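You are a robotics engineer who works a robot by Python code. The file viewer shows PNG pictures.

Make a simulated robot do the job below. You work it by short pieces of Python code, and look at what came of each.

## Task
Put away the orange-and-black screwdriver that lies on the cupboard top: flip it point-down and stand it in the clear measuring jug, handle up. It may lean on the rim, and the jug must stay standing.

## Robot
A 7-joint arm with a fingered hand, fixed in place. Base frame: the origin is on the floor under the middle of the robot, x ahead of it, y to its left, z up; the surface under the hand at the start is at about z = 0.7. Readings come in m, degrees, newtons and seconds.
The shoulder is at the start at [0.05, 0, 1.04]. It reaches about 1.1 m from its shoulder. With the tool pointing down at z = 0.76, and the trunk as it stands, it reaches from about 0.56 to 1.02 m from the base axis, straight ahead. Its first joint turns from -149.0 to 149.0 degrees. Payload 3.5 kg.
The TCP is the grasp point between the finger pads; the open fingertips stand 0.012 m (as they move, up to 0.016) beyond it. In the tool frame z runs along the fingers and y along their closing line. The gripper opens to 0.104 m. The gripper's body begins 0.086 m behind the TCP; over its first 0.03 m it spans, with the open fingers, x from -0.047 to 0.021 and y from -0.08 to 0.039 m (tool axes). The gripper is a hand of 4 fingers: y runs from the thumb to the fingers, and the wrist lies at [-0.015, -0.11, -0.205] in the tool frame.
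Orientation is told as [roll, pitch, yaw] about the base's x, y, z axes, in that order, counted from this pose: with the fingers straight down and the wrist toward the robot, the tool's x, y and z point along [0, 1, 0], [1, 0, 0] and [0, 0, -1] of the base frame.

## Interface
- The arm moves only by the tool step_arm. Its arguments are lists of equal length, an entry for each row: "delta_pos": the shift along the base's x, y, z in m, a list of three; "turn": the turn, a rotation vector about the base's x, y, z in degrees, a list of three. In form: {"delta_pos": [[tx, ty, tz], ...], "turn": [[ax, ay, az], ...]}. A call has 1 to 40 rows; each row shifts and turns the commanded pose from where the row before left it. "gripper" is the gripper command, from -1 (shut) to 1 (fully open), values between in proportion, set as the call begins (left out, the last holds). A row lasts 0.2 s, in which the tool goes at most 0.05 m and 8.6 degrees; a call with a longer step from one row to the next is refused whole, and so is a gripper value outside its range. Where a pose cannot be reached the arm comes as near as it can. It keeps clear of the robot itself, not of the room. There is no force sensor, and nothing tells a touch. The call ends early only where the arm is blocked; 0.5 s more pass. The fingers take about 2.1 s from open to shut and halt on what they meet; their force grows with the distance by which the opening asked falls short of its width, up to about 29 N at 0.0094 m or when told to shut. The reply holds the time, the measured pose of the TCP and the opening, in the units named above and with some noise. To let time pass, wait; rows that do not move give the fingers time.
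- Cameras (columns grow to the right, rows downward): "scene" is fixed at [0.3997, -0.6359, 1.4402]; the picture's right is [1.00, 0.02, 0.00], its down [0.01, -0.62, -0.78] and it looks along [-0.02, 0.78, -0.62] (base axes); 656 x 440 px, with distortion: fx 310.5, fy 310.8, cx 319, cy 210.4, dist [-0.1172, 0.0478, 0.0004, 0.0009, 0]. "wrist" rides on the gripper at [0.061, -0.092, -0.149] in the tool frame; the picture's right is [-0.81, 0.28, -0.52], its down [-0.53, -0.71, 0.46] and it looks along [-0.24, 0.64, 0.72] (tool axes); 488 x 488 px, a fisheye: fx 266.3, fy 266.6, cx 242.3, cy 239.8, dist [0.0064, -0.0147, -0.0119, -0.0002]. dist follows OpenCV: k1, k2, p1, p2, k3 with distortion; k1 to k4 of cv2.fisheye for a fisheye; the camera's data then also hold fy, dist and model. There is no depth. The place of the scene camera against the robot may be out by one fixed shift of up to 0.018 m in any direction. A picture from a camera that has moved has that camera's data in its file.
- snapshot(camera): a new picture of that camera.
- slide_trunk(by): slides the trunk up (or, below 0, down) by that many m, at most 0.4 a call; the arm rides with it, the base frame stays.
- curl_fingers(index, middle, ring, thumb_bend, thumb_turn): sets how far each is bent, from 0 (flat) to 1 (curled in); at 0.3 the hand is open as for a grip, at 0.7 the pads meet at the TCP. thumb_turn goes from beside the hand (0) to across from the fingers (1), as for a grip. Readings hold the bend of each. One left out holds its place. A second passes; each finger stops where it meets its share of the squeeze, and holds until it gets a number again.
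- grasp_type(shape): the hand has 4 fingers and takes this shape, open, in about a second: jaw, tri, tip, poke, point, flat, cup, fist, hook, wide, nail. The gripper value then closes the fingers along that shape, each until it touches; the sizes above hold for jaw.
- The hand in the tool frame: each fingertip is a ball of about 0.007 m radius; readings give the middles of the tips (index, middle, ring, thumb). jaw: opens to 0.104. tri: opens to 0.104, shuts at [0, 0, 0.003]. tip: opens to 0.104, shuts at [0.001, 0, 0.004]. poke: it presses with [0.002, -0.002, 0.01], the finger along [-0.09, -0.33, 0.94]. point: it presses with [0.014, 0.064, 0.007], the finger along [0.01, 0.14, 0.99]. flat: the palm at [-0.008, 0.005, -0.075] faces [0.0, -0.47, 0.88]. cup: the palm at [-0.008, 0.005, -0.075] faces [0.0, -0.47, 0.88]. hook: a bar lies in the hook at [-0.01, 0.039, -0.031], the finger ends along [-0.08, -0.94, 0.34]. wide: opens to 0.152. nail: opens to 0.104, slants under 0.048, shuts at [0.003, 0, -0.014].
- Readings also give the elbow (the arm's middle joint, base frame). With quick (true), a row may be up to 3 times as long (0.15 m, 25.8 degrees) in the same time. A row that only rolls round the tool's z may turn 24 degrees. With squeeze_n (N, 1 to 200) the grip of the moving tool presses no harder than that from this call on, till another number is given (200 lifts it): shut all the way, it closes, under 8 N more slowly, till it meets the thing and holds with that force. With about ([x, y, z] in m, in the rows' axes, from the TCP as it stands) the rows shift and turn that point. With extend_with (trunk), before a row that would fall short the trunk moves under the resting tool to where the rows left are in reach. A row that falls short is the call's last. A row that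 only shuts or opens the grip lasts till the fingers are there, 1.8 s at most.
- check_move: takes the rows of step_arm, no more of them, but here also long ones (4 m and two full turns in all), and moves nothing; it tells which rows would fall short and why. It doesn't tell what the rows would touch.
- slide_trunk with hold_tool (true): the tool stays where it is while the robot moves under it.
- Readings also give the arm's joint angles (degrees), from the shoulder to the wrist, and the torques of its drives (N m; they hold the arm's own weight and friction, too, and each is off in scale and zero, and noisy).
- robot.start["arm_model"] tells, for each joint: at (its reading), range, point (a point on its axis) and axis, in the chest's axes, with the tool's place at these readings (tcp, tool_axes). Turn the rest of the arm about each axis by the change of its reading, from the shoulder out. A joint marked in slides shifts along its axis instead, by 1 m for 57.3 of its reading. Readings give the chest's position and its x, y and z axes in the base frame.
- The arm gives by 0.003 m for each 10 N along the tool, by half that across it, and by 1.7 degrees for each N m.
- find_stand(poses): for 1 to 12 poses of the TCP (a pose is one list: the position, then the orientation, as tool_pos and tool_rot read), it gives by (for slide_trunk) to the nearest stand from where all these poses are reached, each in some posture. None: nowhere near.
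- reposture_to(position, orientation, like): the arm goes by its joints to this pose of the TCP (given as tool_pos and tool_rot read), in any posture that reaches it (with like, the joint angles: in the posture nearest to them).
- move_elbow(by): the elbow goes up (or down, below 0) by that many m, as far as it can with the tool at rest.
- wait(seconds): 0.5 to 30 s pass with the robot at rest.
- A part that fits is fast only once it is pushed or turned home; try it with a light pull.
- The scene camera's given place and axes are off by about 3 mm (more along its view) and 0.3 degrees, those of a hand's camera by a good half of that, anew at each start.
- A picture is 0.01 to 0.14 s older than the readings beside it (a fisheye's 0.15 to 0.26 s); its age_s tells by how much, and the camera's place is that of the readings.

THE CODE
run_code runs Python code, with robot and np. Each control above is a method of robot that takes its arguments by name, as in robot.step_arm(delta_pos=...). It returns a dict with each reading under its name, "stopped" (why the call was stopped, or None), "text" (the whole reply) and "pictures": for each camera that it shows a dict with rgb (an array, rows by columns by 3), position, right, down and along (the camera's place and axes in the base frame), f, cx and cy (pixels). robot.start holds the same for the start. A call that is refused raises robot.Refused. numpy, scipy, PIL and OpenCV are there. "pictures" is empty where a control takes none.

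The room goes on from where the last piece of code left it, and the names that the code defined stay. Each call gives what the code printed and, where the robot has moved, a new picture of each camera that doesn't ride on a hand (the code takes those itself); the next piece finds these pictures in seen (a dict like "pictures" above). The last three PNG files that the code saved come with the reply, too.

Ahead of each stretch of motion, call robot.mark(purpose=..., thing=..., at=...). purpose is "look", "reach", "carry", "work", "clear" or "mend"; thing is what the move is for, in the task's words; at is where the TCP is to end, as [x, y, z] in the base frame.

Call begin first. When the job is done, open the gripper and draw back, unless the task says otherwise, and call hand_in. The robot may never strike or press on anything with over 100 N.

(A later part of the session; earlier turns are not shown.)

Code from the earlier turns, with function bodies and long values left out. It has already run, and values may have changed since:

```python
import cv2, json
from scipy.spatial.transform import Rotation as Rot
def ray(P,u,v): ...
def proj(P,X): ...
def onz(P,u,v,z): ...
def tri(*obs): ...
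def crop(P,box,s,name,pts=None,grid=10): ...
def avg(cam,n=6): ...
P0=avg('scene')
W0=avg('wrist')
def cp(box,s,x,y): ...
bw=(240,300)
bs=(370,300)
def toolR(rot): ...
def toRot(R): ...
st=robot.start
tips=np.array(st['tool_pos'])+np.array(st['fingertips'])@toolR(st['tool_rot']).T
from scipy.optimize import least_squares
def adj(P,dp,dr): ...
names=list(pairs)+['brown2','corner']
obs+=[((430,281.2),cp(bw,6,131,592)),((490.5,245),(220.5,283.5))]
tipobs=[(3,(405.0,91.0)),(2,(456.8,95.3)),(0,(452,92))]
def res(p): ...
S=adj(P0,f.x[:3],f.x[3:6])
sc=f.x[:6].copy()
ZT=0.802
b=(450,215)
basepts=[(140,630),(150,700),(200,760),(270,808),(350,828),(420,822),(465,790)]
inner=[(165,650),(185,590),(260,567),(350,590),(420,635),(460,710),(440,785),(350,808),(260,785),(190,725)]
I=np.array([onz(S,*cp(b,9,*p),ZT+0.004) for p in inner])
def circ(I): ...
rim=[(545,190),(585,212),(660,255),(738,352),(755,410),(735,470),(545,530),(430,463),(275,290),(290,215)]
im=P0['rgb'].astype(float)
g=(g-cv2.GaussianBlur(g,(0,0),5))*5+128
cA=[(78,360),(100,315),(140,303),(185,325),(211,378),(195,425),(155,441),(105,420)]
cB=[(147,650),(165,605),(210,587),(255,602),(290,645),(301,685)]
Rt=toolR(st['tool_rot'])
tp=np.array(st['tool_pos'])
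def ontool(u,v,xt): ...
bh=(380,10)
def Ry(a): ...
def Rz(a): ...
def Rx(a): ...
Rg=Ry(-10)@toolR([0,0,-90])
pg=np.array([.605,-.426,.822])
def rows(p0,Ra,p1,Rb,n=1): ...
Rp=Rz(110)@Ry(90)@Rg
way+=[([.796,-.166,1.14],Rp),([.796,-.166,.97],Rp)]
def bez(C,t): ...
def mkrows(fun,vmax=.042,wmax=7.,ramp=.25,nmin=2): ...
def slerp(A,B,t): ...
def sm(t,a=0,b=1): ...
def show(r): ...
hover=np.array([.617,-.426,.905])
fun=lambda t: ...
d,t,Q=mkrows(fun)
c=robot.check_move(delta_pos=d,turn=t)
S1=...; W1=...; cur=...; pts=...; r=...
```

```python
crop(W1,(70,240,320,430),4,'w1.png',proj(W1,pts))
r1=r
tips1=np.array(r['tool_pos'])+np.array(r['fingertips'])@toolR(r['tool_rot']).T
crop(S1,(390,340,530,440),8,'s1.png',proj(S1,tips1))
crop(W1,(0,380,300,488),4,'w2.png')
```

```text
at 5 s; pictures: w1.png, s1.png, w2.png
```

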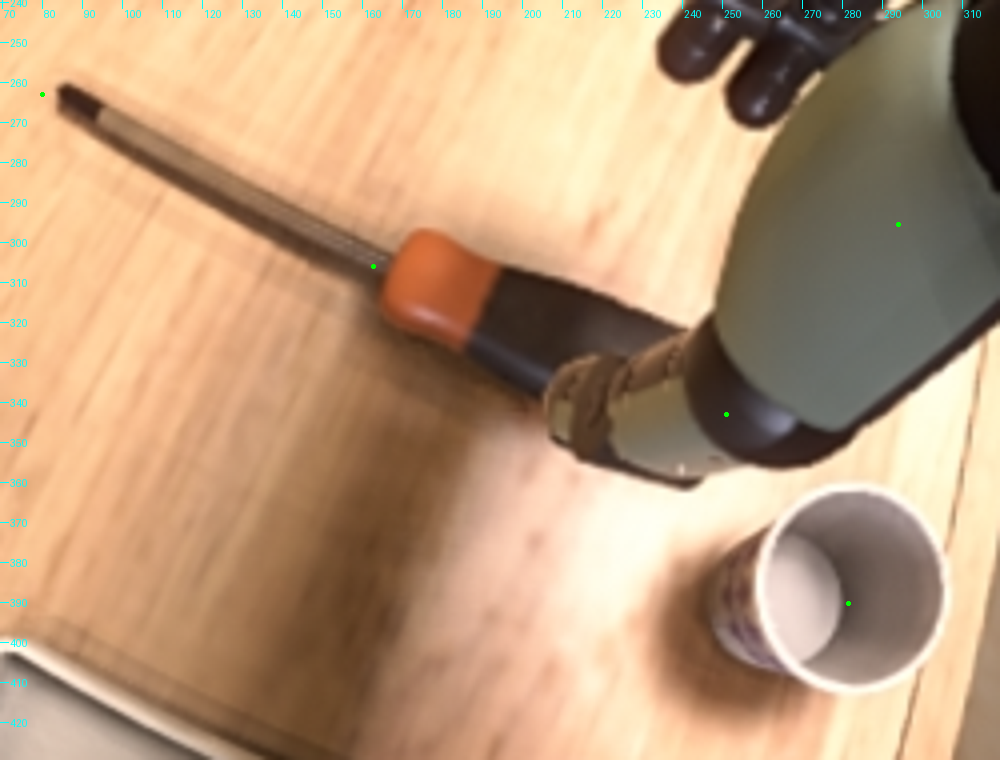

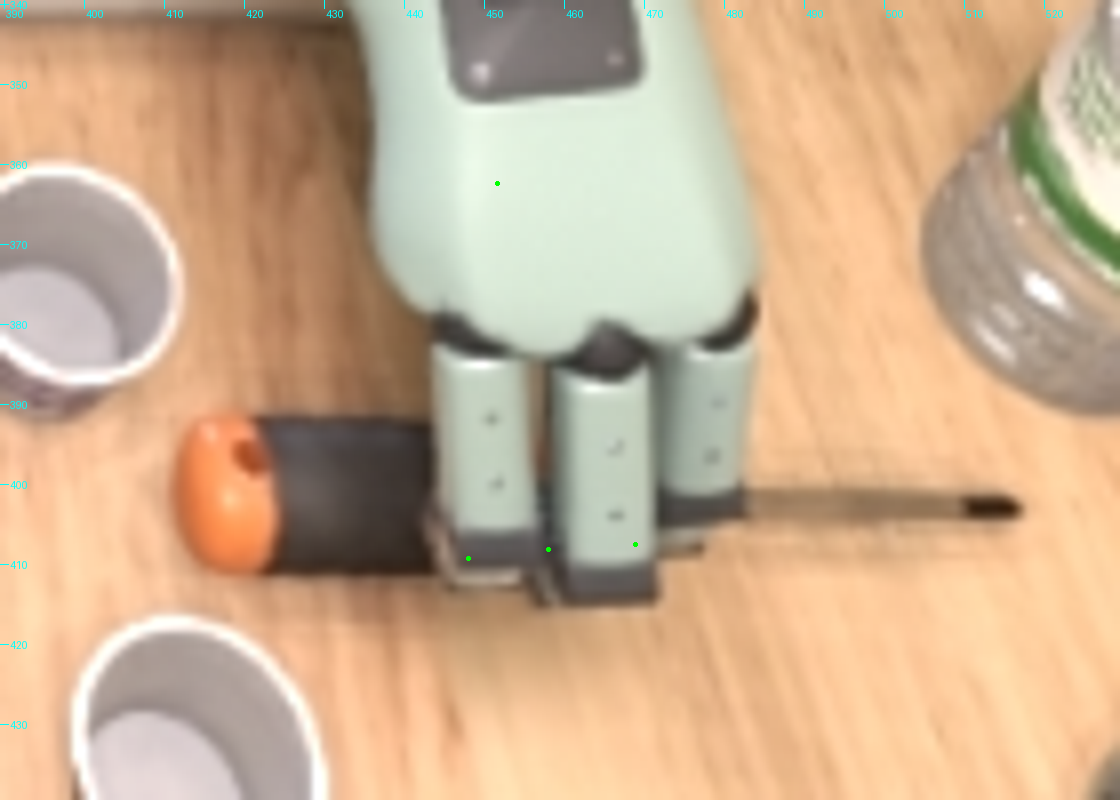

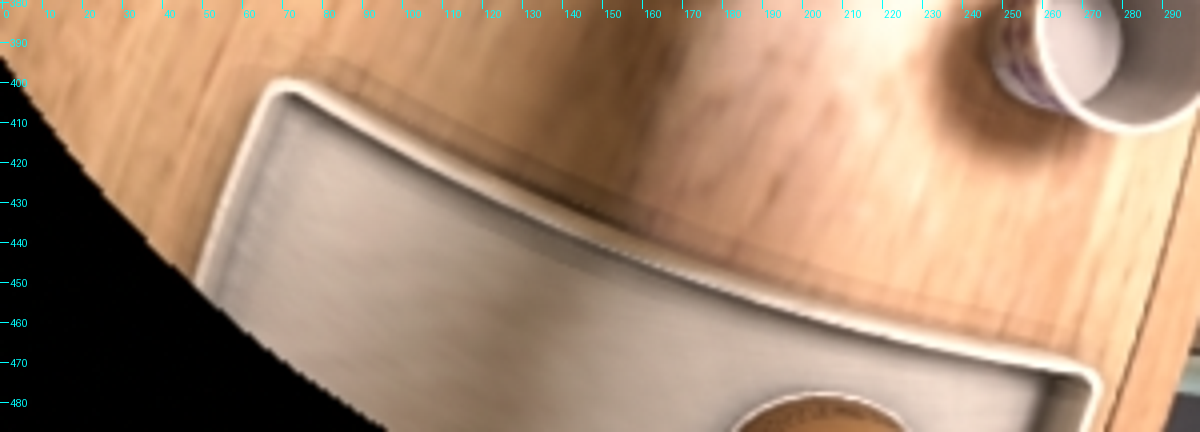

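```python
b1=(70,240);b2=(0,380)
O={n:{'S':o[0],'W0':o[1]} for n,o in zip(names,obs)}
O['tip']['W1']=cp(b1,4,60,91)
O['cupA_rim']['W1']=cp(b1,4,853,587)
O['trayFR']['W1']=cp(b2,4,278,83)
O['trayNR']['W1']=cp(b2,4,1097,376)
O['blacktip']={'S':cp((390,340),8,965,506),'W1':cp(b1,4,101,112)}
O['jarlid']={'W0':cp(bw,6,789,485),'W1':(116.5,142)}
O['bluecorner']={'W0':cp(bw,6,790,1006)} 
del O['bluecorner']
O['blk_end']['W1']=cp(b1,4,483,306)
nm=list(O)
def cams(p):
    C={'S':adj(P0,p[:3],p[3:6])}
    for k,(P,R) in WR.items(): C[k]=adj(P,R@p[6:9],R@p[9:12])
    return C
WR={'W0':(W0,Rt),'W1':(W1,toolR(r1['tool_rot']))}
def res(p):
    C=cams(p);X=p[12:].reshape(-1,3);r=[]
    for n,x in zip(nm,X):
        for k,uv in O[n].items(): r.append((proj(C[k],x)[0]-uv)/(.8 if n not in('blk_end','blk_start','neck','jarlid') else 2))
    for i,uv in tipobs: r.append((proj(C['S'],tips[i])[0]-uv)/1.)
    r+=[p[:3]/.01,p[3:6]/.2,p[6:9]/.0015,p[9:12]/.2]
    return np.concatenate(r)
C=cams(np.r_[sc,np.zeros(6)])
X0=np.array([tri(*[(C[k],*uv) for k,uv in O[n].items()])[0] for n in nm])
f=least_squares(res,np.r_[sc,np.zeros(6),X0.ravel()],loss='soft_l1')
print(f.x[:12].round(4),f.cost)
for n,x in zip(nm,f.x[12:].reshape(-1,3)):print(n,x.round(4))
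print(np.sqrt(np.diag(np.linalg.inv(f.jac.T@f.jac)))[:15].round(4))
cal=f.x[:12].copy();C=cams(cal);S=C['S']
# handle silhouette: tangent rays from scene and wrist
def linedist(P,uv,a,b):
    o,d=ray(P,*uv);n=np.cross(d,b-a);n/=np.linalg.norm(n);return (o-a)@n
tipw=f.x[12:15]
sil=[('S',cp(bs,5,290,460),'a'),('S',cp(bs,5,290,560),'a'),('S',cp(bs,5,450,472),'n'),('S',cp(bs,5,450,552),'n'),('W1',cp(b1,4,440,231),'n'),('W1',cp(b1,4,405,328),'n'),('W0',cp(bw,6,456,830),'a'),('W0',cp(bw,6,527,838),'a')]
def rr(q):
    a=np.array([.59,q[0],q[1]])
    return [abs(linedist(C[k],uv,a,tipw))-(q[2] if w=='a' else q[3]) for k,uv,w in sil]
g=least_squares(rr,[-.426,.818,.017,.014]);print(g.x.round(4),g.fun.round(4))
print('butt',onz(S,*cp(bs,5,208,508),g.x[1]),'B',circ(np.array([onz(S,*cp(bs,5,*p),.843) for p in cB])))
```

```text
[-0.009  -0.0062 -0.0086  0.0602  0.1842 -0.1231  0.0005 -0.0003 -0.0006
 -0.0074 -0.1103 -0.0142] 4.459622494282406
tip [ 0.7593 -0.4305  0.8034]
neck [ 0.6603 -0.4306  0.8104]
hole [ 0.5699 -0.426   0.8295]
blk_start [ 0.5765 -0.4302  0.8146]
blk_end [ 0.6339 -0.4304  0.8127]
cupA_rim [ 0.5326 -0.3897  0.8415]
brown_top [ 0.5551 -0.2546  0.8457]
trayFR [ 0.6999 -0.3014  0.8208]
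trayNR [ 0.5043 -0.3019  0.8208]
cupB [ 0.5426 -0.4854  0.8438]
brown2 [ 0.6443 -0.1717  0.8458]
corner [ 0.8817 -0.0014  0.7993]
blacktip [ 0.7448 -0.4307  0.8057]
jarlid [ 0.776  -0.5162  0.8968]
[0.0032 0.0033 0.0033 0.1958 0.2335 0.1807 0.0014 0.0013 0.0016 0.1578
 0.1468 0.1619 0.0024 0.0019 0.004 ]
[-0.4292  0.8137  0.0167  0.0131] [-0.0001 -0.0002  0.0004 -0.0002  0.0007 -0.001   0.0005 -0.0002]
butt [ 0.55491583 -0.42829767  0.81374299] B (array([ 0.5425, -0.4889,  0.0251]), np.float64(0.0001))
at 5 s; pictures: none, as the robot has not moved
```

```python
def go(fun,gr=None,**kw):
    global cur,r
    d,t,Q=mkrows(fun,**{k:v for k,v in kw.items() if k in('vmax','wmax','ramp','nmin')})
    a={} if gr is None else {'gripper':gr}
    r=robot.step_arm(delta_pos=d,turn=t,**a);cur=Q[-1];print(len(d),'rows');show(r);return r
pg=np.array([.615,-.4285,.8155])
robot.mark(purpose='reach',thing='orange-and-black screwdriver',at=pg.tolist())
p0,Ra=cur
go(lambda t:(bez([p0,[pg[0],pg[1],.88],pg],t),Ra),vmax=.022,ramp=.35)
W2=avg('wrist',3);r2=r
crop(W2,(60,140,360,440),3,'w2.png',grid=20)
crop(avg('scene',3),(380,340,530,440),7,'s2.png')
```

```text
7 rows
{'stopped': None, 'time': 7.0, 'tool_pos': [0.6163, -0.4279, 0.8163], 'tool_rot': [10.2, 0.0, -89.8], 'finger_gap': 0.0582, 'bend': [0.47, 0.48, 0.47, 0.48, 1.0], 'fingertips': [[0.0059, 0.0362, 0.0041], [-0.0107, 0.0359, 0.0038], [-0.0269, 0.0374, 0.0006], [0.0, -0.0368, 0.003]], 'joint angles': [31.7, 87.8, 5.1, 6.7, -29.6, -62.2, 69.5], 'joint torques': [-0.96, 15.04, -2.21, -1.61, -0.36, 0.34, -0.13], 'chest position': [-0.0008, -0.0004, 1.04]}
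at 7 s; pictures: scene, w2.png, s2.png
```

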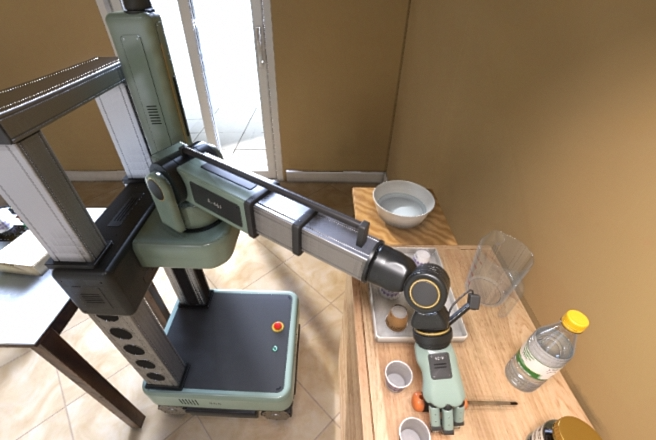

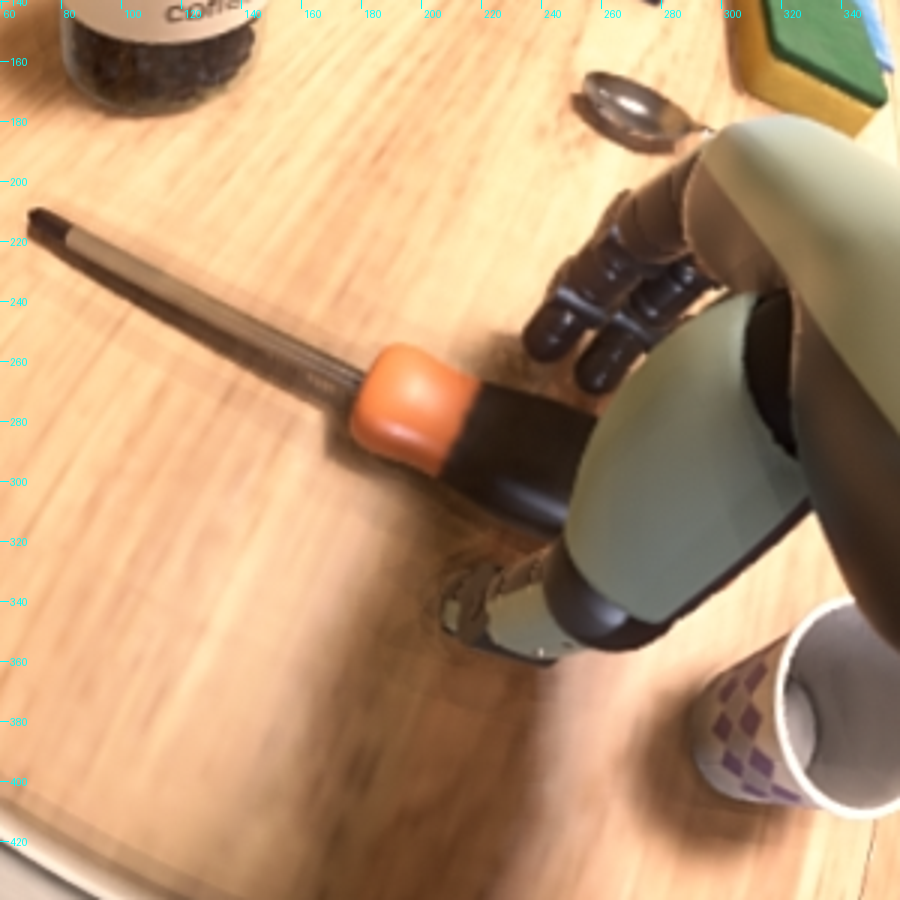

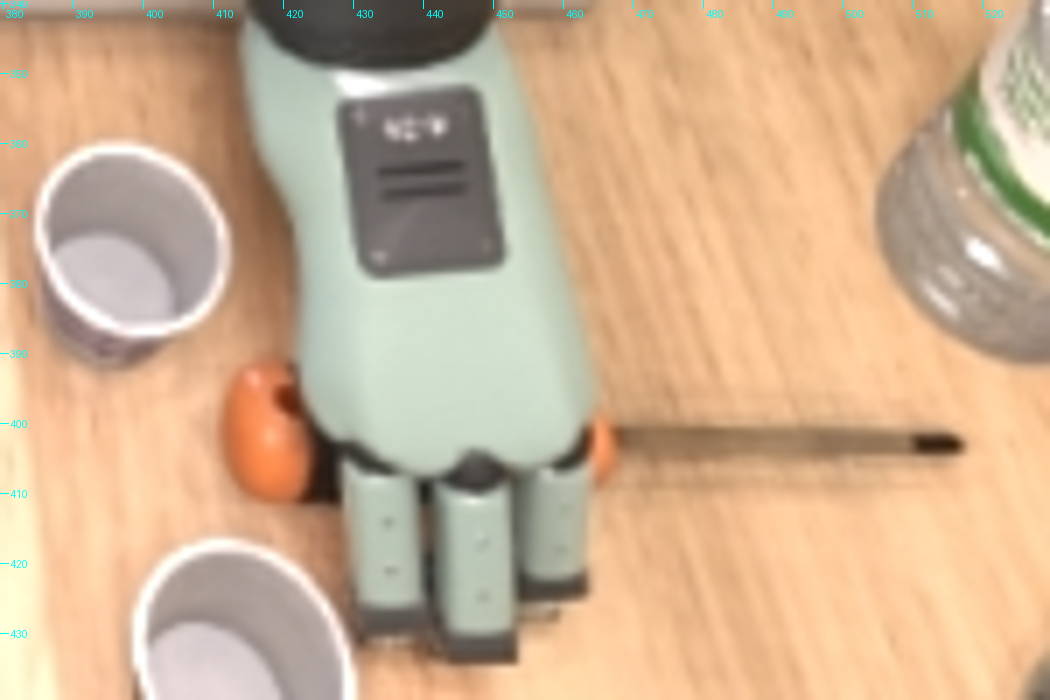

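```python
WR['W2']=(W2,toolR(r2['tool_rot']));C=cams(cal)
b3=(60,140)
A=tri((C['W2'],*cp(b3,3,31,213)),(C['W1'],*O['tip']['W1']),(C['S'],*O['tip']['S']),(C['W0'],*O['tip']['W0']))
B=tri((C['W2'],*cp(b3,3,70,234)),(C['W1'],*O['blacktip']['W1']),(C['S'],*O['blacktip']['S']))
N=tri((C['W2'],*cp(b3,3,463,425)),(C['W1'],*O['blk_end']['W1']),(C['S'],*O['blk_end']['S']))
print(A,B,N)
if abs(N[0][2]-.8125)<.004 and abs(N[0][1]+.429)<.004:
    r=robot.step_arm(delta_pos=[[0,0,0]],turn=[[0,0,0]],gripper=-1);show(r)
    W3=avg('wrist',3);r3=r
    crop(W3,(40,140,340,440),3,'w3.png',grid=20)
```

```text
(array([ 0.7598, -0.4302,  0.8032]), [0.0008, 0.0009, 0.0004, 0.0002]) (array([ 0.7456, -0.4303,  0.8045]), [0.0008, 0.0009, 0.0001]) (array([ 0.6346, -0.43  ,  0.8138]), [0.0014, 0.0013, 0.0024])
{'stopped': None, 'time': 8.9, 'tool_pos': [0.6163, -0.4276, 0.8164], 'tool_rot': [10.2, 0.0, -89.8], 'finger_gap': 0.0224, 'bend': [0.61, 0.62, 0.64, 0.59, 1.0], 'fingertips': [[0.0057, 0.0173, 0.0038], [-0.0108, 0.0188, 0.0039], [-0.0284, 0.0157, 0.001], [0.0021, -0.0207, 0.0032]], 'joint angles': [31.7, 87.8, 5.1, 6.7, -29.5, -62.2, 69.4], 'joint torques': [-0.36, 15.42, -1.67, -0.79, -0.37, 0.39, -0.2], 'chest position': [-0.0009, -0.0003, 1.04]}
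at 9 s; pictures: scene, w3.png
```

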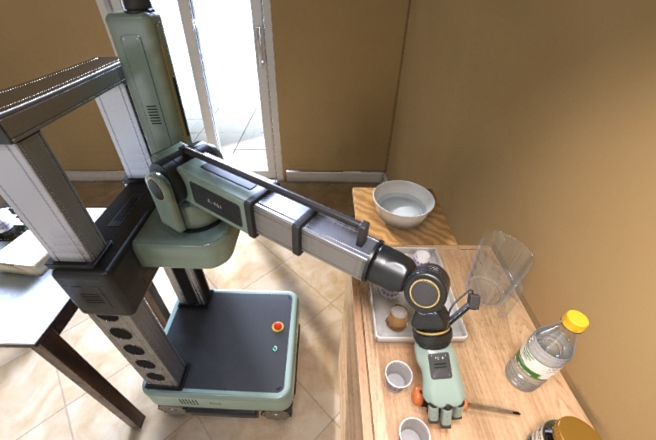

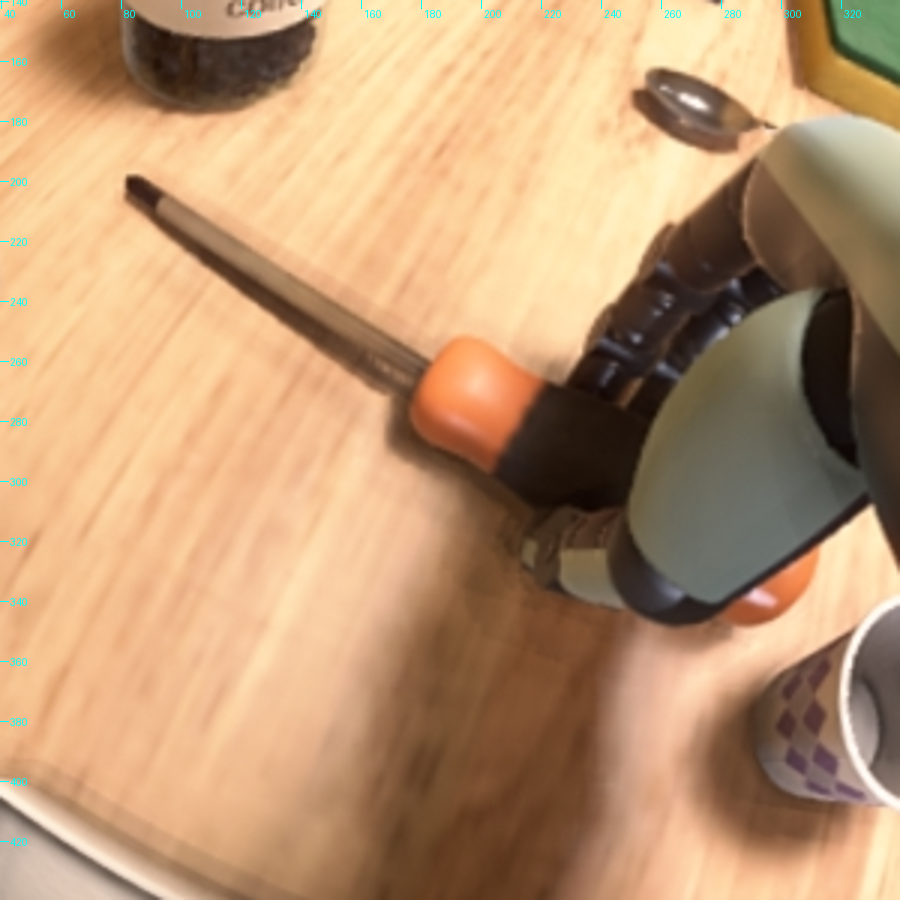

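```python
WR['W3']=(W3,toolR(r3['tool_rot']));C=cams(cal);S=C['S']
S3=adj(avg('scene',4),cal[:3],cal[3:6])
crop(S3,(400,380,540,440),8,'s3.png')
ZT=.798
print('jug inner',circ(np.array([onz(S,*cp(b,9,*p),ZT+0.004) for p in inner])),'outer',circ(np.array([onz(S,*cp(b,9,*p),ZT+0.002) for p in basepts])))
for z in (0.935,0.94,0.945,0.95,0.955):
    print(z,circ(np.array([onz(S,*cp(b,9,*p),z) for p in rim if p not in [(545,530),(430,463)]])))
print('spout',onz(S,*cp(b,9,410,138),.946),'handle end',onz(S,*cp(b,9,470,900),.84),onz(S,*cp(b,9,620,680),.93))
print('bottle base',circ(np.array([onz(S,*cp(bs,5,*p),ZT+.008) for p in [(677,350),(690,400),(740,448),(790,461),(830,450)]])))
for z in(.98,1.,1.02):print(onz(S,*cp(bs,5,1030,88),z))
print('wall foot',onz(S,*cp(bs,5,900,260),ZT),onz(S,*cp(bs,5,860,200),ZT))
```

```text
jug inner (array([ 0.7961, -0.1672,  0.0417]), np.float64(0.0016)) outer (array([ 0.7958, -0.1671,  0.0468]), np.float64(0.0005))
0.935 (array([ 0.8065, -0.157 ,  0.0588]), np.float64(0.0015))
0.94 (array([ 0.8023, -0.1619,  0.0583]), np.float64(0.0015))
0.945 (array([ 0.7982, -0.1668,  0.0577]), np.float64(0.0014))
0.95 (array([ 0.794 , -0.1717,  0.0571]), np.float64(0.0014))
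0.955 (array([ 0.7898, -0.1766,  0.0565]), np.float64(0.0014))
spout [ 0.8011905  -0.09833251  0.946     ] handle end [ 0.78717132 -0.26171894  0.84      ] [ 0.78662813 -0.26351477  0.93      ]
bottle base (array([ 0.7885, -0.382 ,  0.0303]), np.float64(0.0008))
[ 0.82111472 -0.35843005  0.98      ]
[ 0.80205407 -0.370991    1.        ]
[ 0.78299343 -0.38355196  1.02      ]
wall foot [ 0.88265137 -0.32780981  0.798     ] [ 0.87975318 -0.29996963  0.798     ]
at 9 s; pictures: s3.png
```

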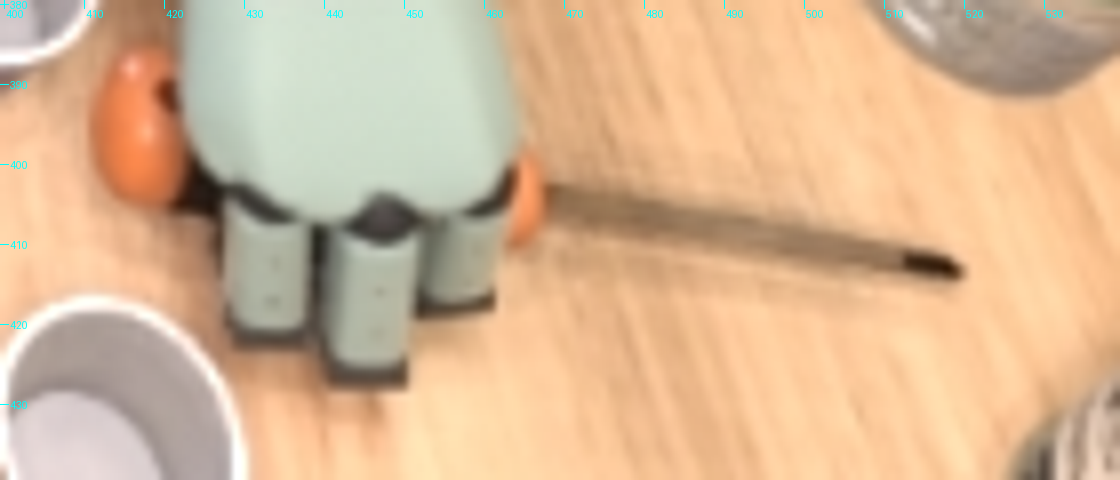

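```python
R3=toolR(r3['tool_rot']);p3=np.array(r3['tool_pos'])
T=tri((C['W3'],*cp((40,140),3,127,181)),(S3,*cp((400,380),8,965,272)));print(T)
N=tri((C['W3'],*cp((40,140),3,521,427)),(S3,450.5+4,403.0));print(N)
tip_t=R3.T@(T[0]-p3);ax_t=np.array([0,-.0005,.0035])
e1=tip_t-ax_t;e1/=np.linalg.norm(e1);print(tip_t,e1)
print(proj(C['W3'],[p3+R3@(tip_t-e1*s) for s in(0,.1,.125)]),cp((40,140),3,422,375),cp((40,140),3,521,427))
JC=np.array([.796,-.167]);ZR=.946;ZF=.802
def placeR(beta,psi,e1,tw=0):
    u=Rz(psi)@np.array([1.,0,0]);a=np.sin(np.radians(beta))*u+np.cos(np.radians(beta))*np.array([0,0,-1.])
    c=-u-(-u@a)*a;c/=np.linalg.norm(c);c=Rot.from_rotvec(a*np.radians(tw)).as_matrix()@c
    z=np.array([0,0,1.]);e3=z-(z@e1)*e1;e3/=np.linalg.norm(e3)
    return np.stack([a,np.cross(c,a),c],1)@np.stack([e1,np.cross(e3,e1),e3],1).T,u,a
def handpts(op=0):
    L=[]
    def seg(ps):
        for (a,ra),(b_,rb) in zip(ps,ps[1:]):
            for t in np.linspace(0,1,8):L.append(np.r_[(1-t)*np.array(a)+t*np.array(b_),(1-t)*ra+t*rb])
    seg([((.0057,.0173+op,.004),.007),((.006,.025+op,-.014),.008),((.007,.032+op*.6,-.04),.009),((.008,.025,-.072),.011)])
    seg([((-.011,.019+op,.004),.007),((-.011,.028+op,-.014),.008),((-.011,.04+op*.6,-.04),.009),((-.012,.03,-.072),.011)])
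    seg([((-.028,.016+op,.001),.007),((-.029,.026+op,-.014),.008),((-.031,.036+op*.6,-.042),.009),((-.035,.027,-.078),.011)])
    seg([((.002,-.0207-op,.003),.008),((.002,-.026-op*.8,-.019),.010),((.003,-.03-op*.4,-.052),.014),((.005,-.03,-.085),.019),((0,-.06,-.12),.03)])
    seg([((.061,-.092,-.149),.025),((0,-.1,-.19),.045)])
    return np.array(L)
def jugdist(X):
    rr_=np.hypot(X[:,0]-JC[0],X[:,1]-JC[1]);z=X[:,2]
    a=np.array([.0445,ZF]);b_=np.array([.056,ZR]);q=np.stack([rr_,z],1)
    t=np.clip((q-a)@(b_-a)/((b_-a)@(b_-a)),0,1)
    return np.linalg.norm(q-a-t[:,None]*(b_-a),axis=1)-.002
for beta in(12,16,20,22,24,26):
    Rp,u,a=placeR(beta,90,e1);tipf=np.r_[JC+u[:2]*.035,ZF];pp=tipf-Rp@tip_t
    o=[]
    for op in(0,.006,.01):
        H=handpts(op);dd=jugdist(pp+H[:,:3]@Rp.T)-H[:,3];o.append((dd.min().round(4),int(dd.argmin())))
    hs=np.array([tipf-a*s for s in np.linspace(.15,.19,9)])
    print(beta,pp.round(3),toRot(Rp).round(1),o,'handle',(jugdist(hs)-.0167).min().round(4))
Rp,u,a=placeR(21,90,e1);tipf=np.r_[JC+u[:2]*.033,ZF];tiph=tipf-a*.18;ph=tiph-Rp@tip_t;print(tiph,ph)
p0,Ra=cur
fun=lambda t:(bez([p0,p0+[0,0,.17],[.63,-.33,1.17],ph],t),slerp(Ra,Rp,sm(t,.08,.95)))
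d,t,Q=mkrows(fun,vmax=.036,wmax=7.)
for p,R in Q:
    sp=np.array([p+R@(tip_t-e1*s) for s in np.linspace(0,.205,21)]);H=handpts();hp=p+H[:,:3]@R.T
    def cyl(X,c,r_,top): return np.hypot(np.maximum(np.hypot(X[:,0]-c[0],X[:,1]-c[1])-r_,0),np.maximum(X[:,2]-top,0))
    print(p.round(3),sp[0].round(3),'bottle %.3f %.3f jar %.3f jug %.3f %.3f'%(cyl(sp,(.7885,-.382),.035,1.025).min(),(cyl(hp,(.7885,-.382),.035,1.025)-H[:,3]).min(),cyl(sp,(.776,-.516),.035,.9).min(),jugdist(sp).min(),(jugdist(hp)-H[:,3]).min()))
print(robot.check_move(delta_pos=d+[(a*.18).tolist()],turn=t+[[0,0,0]])['text'])
```

```text
(array([ 0.7606, -0.4463,  0.7985]), [0.001, 0.001])
(array([ 0.6351, -0.4307,  0.8103]), [0.0016, 0.0016])
[0.1387845  0.01920359 0.04315871] [0.95267758 0.13525405 0.27223478]
[[ 82.69293852 200.65412309]
 [179.04779538 261.74497186]
 [208.87373815 279.14842736]] (180.16666666666666, 264.5) (213.16666666666666, 281.83333333333337)
12 [ 0.796 -0.159  0.946] [-62.    7.1   3.8] [(np.float64(-0.0035), 14), (np.float64(-0.0051), 13), (np.float64(-0.0061), 12)] handle 0.0335
16 [ 0.796 -0.169  0.944] [-57.9   6.9   4.3] [(np.float64(0.0005), 15), (np.float64(-0.0012), 15), (np.float64(-0.0024), 14)] handle 0.0291
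20 [ 0.796 -0.179  0.941] [-53.9   6.5   4.7] [(np.float64(0.0061), 17), (np.float64(0.0035), 15), (np.float64(0.0018), 15)] handle 0.0176
22 [ 0.796 -0.184  0.939] [-51.9   6.4   5. ] [(np.float64(0.0088), 17), (np.float64(0.0059), 15), (np.float64(0.004), 15)] handle 0.0118
24 [ 0.796 -0.189  0.937] [-49.9   6.2   5.2] [(np.float64(0.0071), 48), (np.float64(0.0047), 48), (np.float64(0.0029), 48)] handle 0.0059
26 [ 0.796 -0.193  0.935] [-47.9   6.    5.4] [(np.float64(0.0017), 48), (np.float64(-0.0003), 48), (np.float64(-0.0016), 48)] handle -0.0
[ 0.796      -0.19850623  0.97004448] [ 0.79649504 -0.24786793  1.10808711]
[ 0.615 -0.428  0.816] [ 0.759 -0.448  0.797] bottle 0.037 0.087 jar 0.035 jug 0.236 0.143
[ 0.615 -0.428  0.818] [ 0.759 -0.448  0.8  ] bottle 0.037 0.087 jar 0.035 jug 0.236 0.144
[ 0.615 -0.428  0.826] [ 0.759 -0.448  0.807] bottle 0.037 0.087 jar 0.035 jug 0.235 0.145
[ 0.615 -0.428  0.839] [ 0.759 -0.447  0.82 ] bottle 0.036 0.087 jar 0.036 jug 0.234 0.148
[ 0.615 -0.427  0.857] [ 0.76  -0.446  0.838] bottle 0.035 0.087 jar 0.037 jug 0.231 0.153
[ 0.616 -0.424  0.88 ] [ 0.76  -0.442  0.861] bottle 0.031 0.088 jar 0.041 jug 0.225 0.159
[ 0.617 -0.419  0.908] [ 0.762 -0.431  0.885] bottle 0.021 0.096 jar 0.051 jug 0.212 0.166
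[ 0.62  -0.413  0.939] [ 0.763 -0.413  0.909] bottle 0.005 0.111 jar 0.069 jug 0.193 0.172
[ 0.622 -0.406  0.963] [ 0.764 -0.395  0.925] bottle 0.000 0.115 jar 0.091 jug 0.173 0.177
[ 0.626 -0.399  0.984] [ 0.763 -0.377  0.937] bottle 0.000 0.106 jar 0.111 jug 0.155 0.181
[ 0.629 -0.392  1.001] [ 0.761 -0.361  0.946] bottle 0.000 0.099 jar 0.129 jug 0.139 0.185
[ 0.633 -0.385  1.017] [ 0.758 -0.345  0.953] bottle 0.013 0.093 jar 0.147 jug 0.124 0.189
[ 0.637 -0.378  1.031] [ 0.754 -0.33   0.958] bottle 0.027 0.090 jar 0.163 jug 0.111 0.194
[ 0.642 -0.371  1.045] [ 0.75  -0.317  0.963] bottle 0.041 0.088 jar 0.177 jug 0.100 0.198
[ 0.647 -0.364  1.057] [ 0.745 -0.304  0.966] bottle 0.054 0.087 jar 0.190 jug 0.090 0.203
[ 0.653 -0.356  1.069] [ 0.74  -0.292  0.97 ] bottle 0.066 0.087 jar 0.203 jug 0.083 0.205
[ 0.66  -0.348  1.079] [ 0.735 -0.282  0.973] bottle 0.075 0.088 jar 0.214 jug 0.077 0.202
[ 0.667 -0.34   1.089] [ 0.731 -0.273  0.975] bottle 0.082 0.089 jar 0.224 jug 0.072 0.198
[ 0.676 -0.33   1.098] [ 0.727 -0.264  0.978] bottle 0.087 0.092 jar 0.234 jug 0.068 0.194
[ 0.687 -0.32   1.107] [ 0.725 -0.256  0.98 ] bottle 0.091 0.095 jar 0.243 jug 0.065 0.189
[ 0.701 -0.308  1.114] [ 0.726 -0.248  0.983] bottle 0.095 0.098 jar 0.251 jug 0.061 0.184
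[ 0.719 -0.294  1.119] [ 0.732 -0.238  0.984] bottle 0.099 0.102 jar 0.260 jug 0.053 0.176
[ 0.741 -0.279  1.12 ] [ 0.745 -0.227  0.983] bottle 0.103 0.107 jar 0.268 jug 0.042 0.168
[ 0.761 -0.267  1.118] [ 0.761 -0.217  0.98 ] bottle 0.108 0.111 jar 0.275 jug 0.032 0.160
[ 0.777 -0.258  1.115] [ 0.776 -0.209  0.976] bottle 0.112 0.114 jar 0.282 jug 0.030 0.154
[ 0.788 -0.252  1.111] [ 0.787 -0.203  0.973] bottle 0.116 0.117 jar 0.286 jug 0.031 0.150
[ 0.794 -0.249  1.109] [ 0.794 -0.2    0.971] bottle 0.118 0.119 jar 0.289 jug 0.032 0.147
[ 0.796 -0.248  1.108] [ 0.796 -0.199  0.97 ] bottle 0.119 0.119 jar 0.289 jug 0.032 0.146
every row is in reach
fingertips at the last pose, as now bent (base frame): [[0.814, -0.182, 0.932], [0.817, -0.192, 0.945], [0.817, -0.199, 0.96], [0.776, -0.187, 0.94]]
at 9 s; pictures: scene
```

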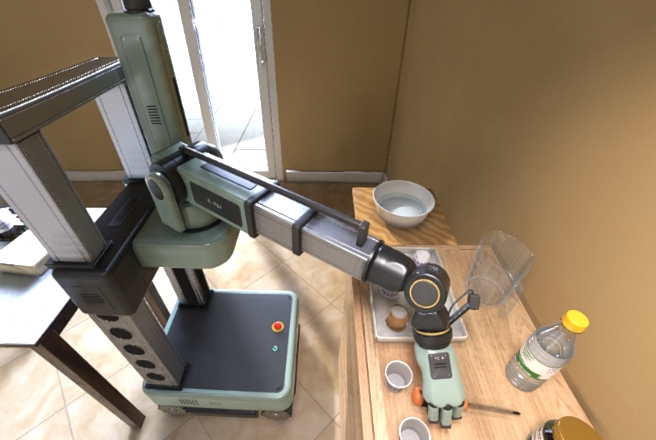

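```python
Rp,u,a=placeR(22,90,e1);tipf=np.r_[JC+u[:2]*.034,ZF];tiph=tipf-a*.18;ph=tiph-Rp@tip_t;print(tiph,ph)
fun=lambda t:(bez([p0,p0+[0,0,.11],[.52,-.43,1.06],[.63,-.30,1.17],ph],t),slerp(Ra,Rp,sm(t,.08,.92)))
d,t,Q=mkrows(fun,vmax=.036,wmax=7.)
M=[]
for p,R in Q:
    sp=np.array([p+R@(tip_t-e1*s) for s in np.linspace(0,.205,21)]);H=handpts();hp=p+H[:,:3]@R.T
    m=(cyl(sp,(.7885,-.382),.035,1.025).min(),(cyl(hp,(.7885,-.382),.035,1.025)-H[:,3]).min(),cyl(sp,(.776,-.516),.035,.9).min(),jugdist(sp).min(),(jugdist(hp)-H[:,3]).min())
    M.append(m);print(p.round(3),sp[0].round(3),np.round(m,3),(cyl(hp,(.5425,-.488),.025,.845)-H[:,3]).min().round(3),(cyl(sp[12:],(.5326,-.3897),.025,.845)-.017).min().round(3))
c=robot.check_move(delta_pos=d,turn=t)['text'];print(c)
if np.min(M)>.028 and 'every row is in reach' in c:
    robot.mark(purpose='carry',thing='orange-and-black screwdriver',at=(tipf-Rp@tip_t).tolist())
    go(fun,vmax=.036,wmax=7.)
    W4=avg('wrist',5);r4=r;WR['W4']=(W4,toolR(r4['tool_rot']));C=cams(cal)
    S4=adj(avg('scene',5),cal[:3],cal[3:6])
    th=np.linspace(0,2*np.pi,24,endpoint=False)
    def ring(c,r_,z): return np.stack([c[0]+r_*np.cos(th),c[1]+r_*np.sin(th),z+0*th],1)
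    tw=np.array(r4['tool_pos'])+toolR(r4['tool_rot'])@tip_t
    ov=np.vstack([ring(JC,.0577,ZR),ring(JC,.0417,ZF),tw])
    crop(C['W4'],(0,100,300,400),3,'w4.png',proj(C['W4'],ov),grid=20)
    crop(S4,(440,120,600,330),5,'s4.png',proj(S4,ov))
```

```text
[ 0.796      -0.20042919  0.96889309] [ 0.79649504 -0.25219254  1.10605322]
[ 0.615 -0.428  0.816] [ 0.759 -0.448  0.797] [0.037 0.087 0.035 0.236 0.143] 0.009 -0.003
[ 0.615 -0.429  0.818] [ 0.759 -0.448  0.8  ] [0.037 0.087 0.035 0.236 0.144] 0.01 -0.003
[ 0.615 -0.428  0.826] [ 0.759 -0.448  0.807] [0.037 0.087 0.035 0.235 0.145] 0.013 -0.003
[ 0.614 -0.428  0.838] [ 0.758 -0.448  0.82 ] [0.037 0.088 0.036 0.235 0.149] 0.018 -0.004
[ 0.611 -0.428  0.855] [ 0.756 -0.447  0.837] [0.038 0.09  0.037 0.233 0.156] 0.024 0.0
[ 0.607 -0.427  0.878] [ 0.752 -0.444  0.858] [0.037 0.095 0.041 0.229 0.165] 0.036 0.02
[ 0.602 -0.425  0.904] [ 0.746 -0.435  0.88 ] [0.033 0.107 0.052 0.219 0.175] 0.056 0.047
[ 0.596 -0.422  0.931] [ 0.74 -0.42  0.9 ] [0.027 0.124 0.068 0.204 0.183] 0.082 0.074
[ 0.593 -0.418  0.954] [ 0.733 -0.404  0.914] [0.025 0.141 0.086 0.19  0.19 ] 0.106 0.096
[ 0.59  -0.413  0.973] [ 0.727 -0.389  0.925] [0.027 0.141 0.104 0.176 0.197] 0.128 0.113
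[ 0.589 -0.408  0.99 ] [ 0.72  -0.374  0.933] [0.034 0.138 0.122 0.163 0.203] 0.147 0.126
[ 0.589 -0.402  1.006] [ 0.713 -0.359  0.94 ] [0.044 0.134 0.14  0.152 0.208] 0.165 0.139
[ 0.59  -0.396  1.021] [ 0.706 -0.346  0.946] [0.055 0.131 0.156 0.142 0.214] 0.182 0.152
[ 0.593 -0.389  1.035] [ 0.699 -0.332  0.951] [0.067 0.129 0.172 0.134 0.221] 0.197 0.165
[ 0.596 -0.382  1.048] [ 0.692 -0.32   0.956] [0.08  0.128 0.187 0.127 0.227] 0.212 0.177
[ 0.601 -0.374  1.061] [ 0.686 -0.308  0.961] [0.091 0.127 0.201 0.122 0.233] 0.227 0.19
[ 0.608 -0.365  1.073] [ 0.681 -0.297  0.965] [0.102 0.126 0.214 0.118 0.232] 0.241 0.202
[ 0.616 -0.356  1.084] [ 0.677 -0.287  0.969] [0.112 0.125 0.226 0.114 0.226] 0.257 0.215
[ 0.627 -0.345  1.095] [ 0.674 -0.277  0.974] [0.119 0.123 0.236 0.11  0.219] 0.272 0.229
[ 0.641 -0.333  1.105] [ 0.675 -0.267  0.978] [0.12  0.12  0.246 0.104 0.211] 0.289 0.243
[ 0.66  -0.318  1.114] [ 0.681 -0.257  0.983] [0.118 0.117 0.255 0.095 0.201] 0.308 0.26
[ 0.686 -0.301  1.121] [ 0.695 -0.244  0.986] [0.115 0.114 0.263 0.079 0.189] 0.33 0.281
[ 0.715 -0.285  1.123] [ 0.717 -0.232  0.986] [0.111 0.112 0.269 0.059 0.176] 0.35 0.3
[ 0.74  -0.273  1.121] [ 0.739 -0.221  0.984] [0.11  0.112 0.275 0.042 0.166] 0.364 0.315
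[ 0.76  -0.264  1.117] [ 0.76  -0.213  0.98 ] [0.111 0.112 0.279 0.032 0.159] 0.375 0.327
[ 0.776 -0.259  1.113] [ 0.776 -0.207  0.976] [0.112 0.113 0.283 0.03  0.153] 0.383 0.336
[ 0.787 -0.255  1.109] [ 0.787 -0.203  0.972] [0.114 0.114 0.285 0.03  0.149] 0.388 0.342
[ 0.794 -0.253  1.107] [ 0.794 -0.201  0.97 ] [0.115 0.115 0.286 0.03  0.146] 0.391 0.345
[ 0.796 -0.252  1.106] [ 0.796 -0.2    0.969] [0.115 0.114 0.287 0.03  0.145] 0.392 0.347
every row is in reach
fingertips at the last pose, as now bent (base frame): [[0.814, -0.25, 1.098], [0.817, -0.261, 1.111], [0.817, -0.268, 1.125], [0.776, -0.255, 1.106]]
at 9 s; pictures: scene
```

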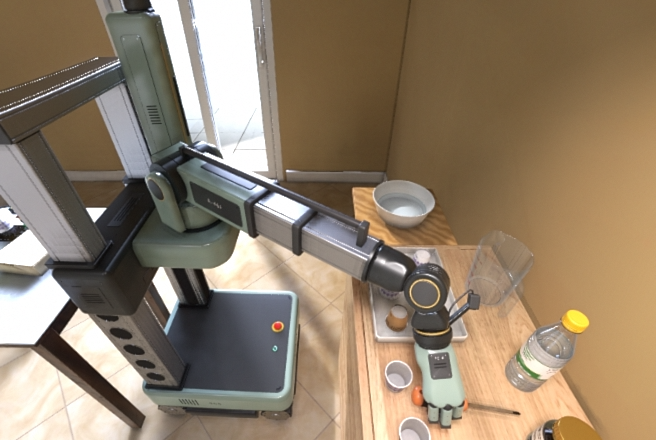

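```python
fun=lambda t:(bez([p0,p0+[.016,-.002,.12],[.49,-.44,1.07],[.63,-.30,1.17],ph],t),slerp(Ra,Rp,sm(t,.12,.93)))
d,t,Q=mkrows(fun,vmax=.036,wmax=7.)
M=[];Mc=[]
for p,R in Q:
    sp=np.array([p+R@(tip_t-e1*s) for s in np.linspace(0,.205,21)]);H=handpts();hp=p+H[:,:3]@R.T
    m=(cyl(sp,(.7885,-.382),.035,1.025).min(),(cyl(hp,(.7885,-.382),.035,1.025)-H[:,3]).min(),cyl(sp,(.776,-.516),.035,.9).min(),jugdist(sp).min(),(jugdist(hp)-H[:,3]).min())
    bt=np.array([p+R@(tip_t-e1*s) for s in(.15,.17,.192)])
    M.append(m);Mc.append([(cyl(hp,(.5425,-.488),.025,.845)-H[:,3]).min(),(cyl(bt,(.5326,-.3897),.025,.845)-.0165).min()])
print(np.min(M,0).round(3),np.round(Mc[:7],3))
c=robot.check_move(delta_pos=d,turn=t)['text'];print(c)
if np.min(M)>.025 and np.min(Mc)>.004 and 'every row is in reach' in c:
    robot.mark(purpose='carry',thing='orange-and-black screwdriver',at=(tipf-Rp@tip_t).tolist())
    go(fun,vmax=.036,wmax=7.)
    W4=avg('wrist',5);r4=r;WR['W4']=(W4,toolR(r4['tool_rot']));C=cams(cal)
    S4=adj(avg('scene',5),cal[:3],cal[3:6])
    th=np.linspace(0,2*np.pi,24,endpoint=False)
    def ring(c,r_,z): return np.stack([c[0]+r_*np.cos(th),c[1]+r_*np.sin(th),z+0*th],1)
    tw=np.array(r4['tool_pos'])+toolR(r4['tool_rot'])@tip_t
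    ov=np.vstack([ring(JC,.0577,ZR),ring(JC,.0417,ZF),tw])
    crop(C['W4'],(0,100,300,400),3,'w4.png',proj(C['W4'],ov),grid=20)
    crop(S4,(440,120,600,330),5,'s4.png',proj(S4,ov))
```

```text
[0.029 0.085 0.035 0.03  0.143] [[0.009 0.008]
 [0.01  0.008]
 [0.014 0.009]
 [0.019 0.009]
 [0.025 0.01 ]
 [0.036 0.022]
 [0.052 0.044]]
every row is in reach
fingertips at the last pose, as now bent (base frame): [[0.815, -0.251, 1.097], [0.817, -0.261, 1.11], [0.818, -0.268, 1.125], [0.777, -0.256, 1.105]]
29 rows
{'stopped': None, 'time': 15.1, 'tool_pos': [0.7979, -0.2523, 1.1055], 'tool_rot': [-52.0, 6.1, 4.9], 'finger_gap': 0.0201, 'bend': [0.62, 0.62, 0.64, 0.58, 1.0], 'fingertips': [[0.007, 0.0175, 0.005], [-0.0108, 0.0188, 0.0039], [-0.0267, 0.0143, 0.0012], [0.0005, -0.0216, 0.0032]], 'joint angles': [9.5, 108.4, 7.5, 8.8, -32.6, -61.7, -32.3], 'joint torques': [-0.91, 16.98, 8.86, 11.2, -0.4, 0.65, -0.13], 'chest position': [-0.0005, -0.0001, 1.04]}
at 15 s; pictures: scene, w4.png, s4.png
```

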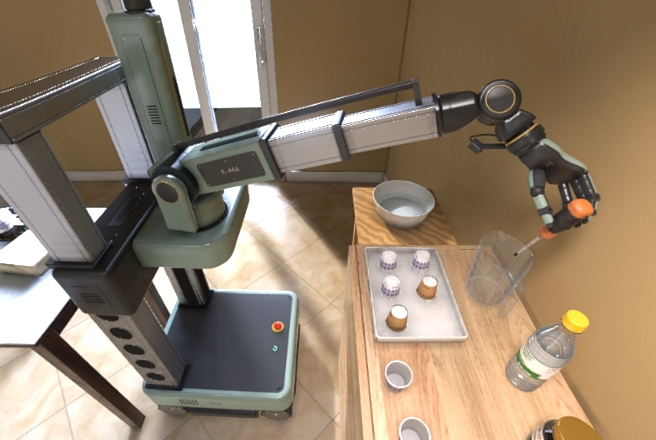

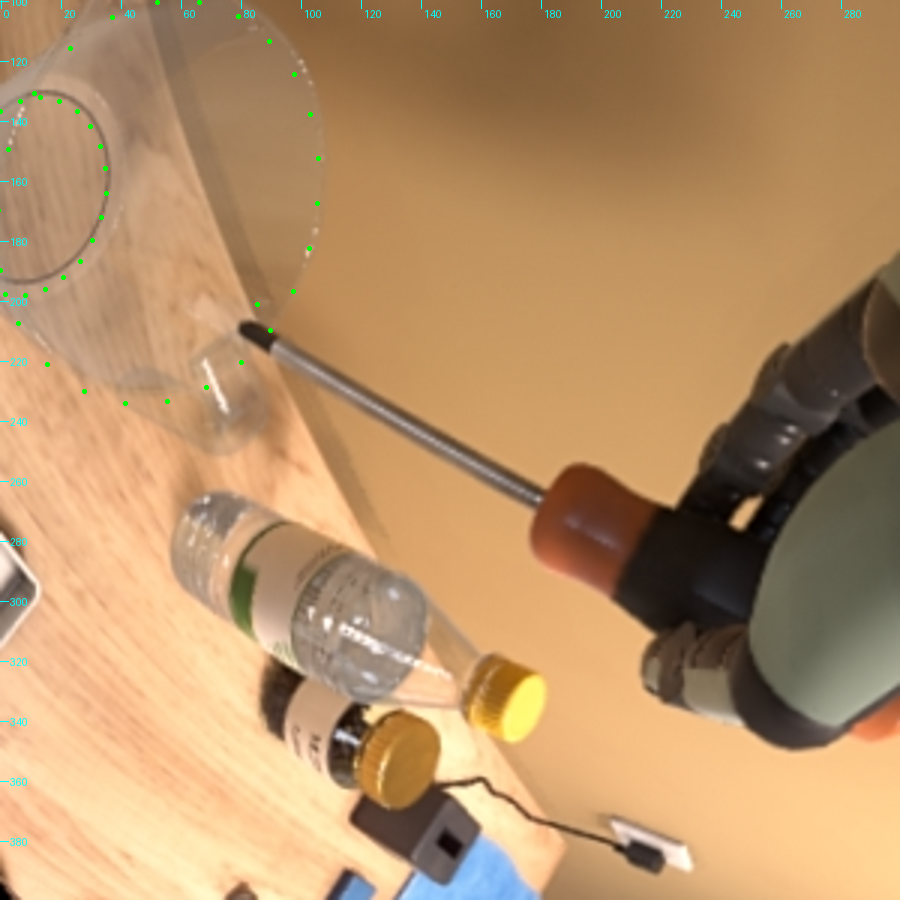

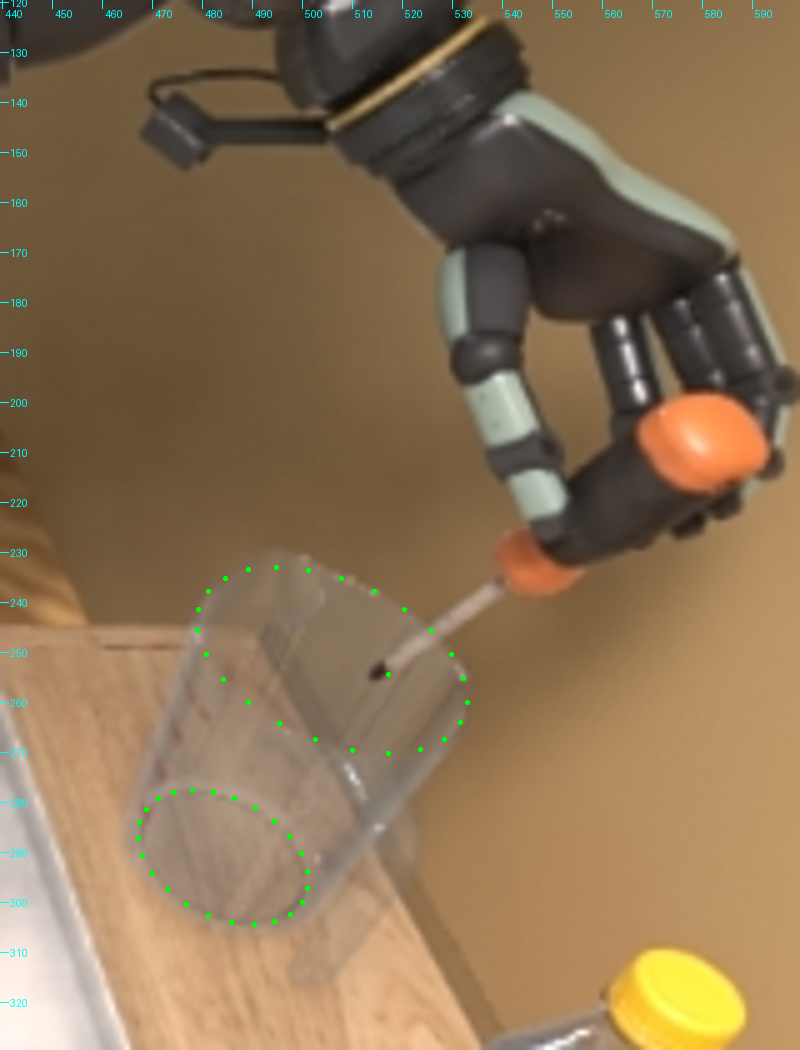

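```python
def enh(P,k=4,s=5):
    Q=dict(P);g=P['rgb'].astype(float);Q['rgb']=((g-cv2.GaussianBlur(g,(0,0),s))*k+g*.4+70).clip(0,255).astype(np.uint8);return Q
W4=avg('wrist',16);WR['W4']=(W4,toolR(r4['tool_rot']));C=cams(cal)
crop(enh(W4),(0,80,140,270),6,'w4.png')
crop(S4,(500,180,610,270),10,'s4.png')
crop(W4,(0,190,240,380),5,'w5.png')
```

```text
at 15 s; pictures: w4.png, s4.png, w5.png
```

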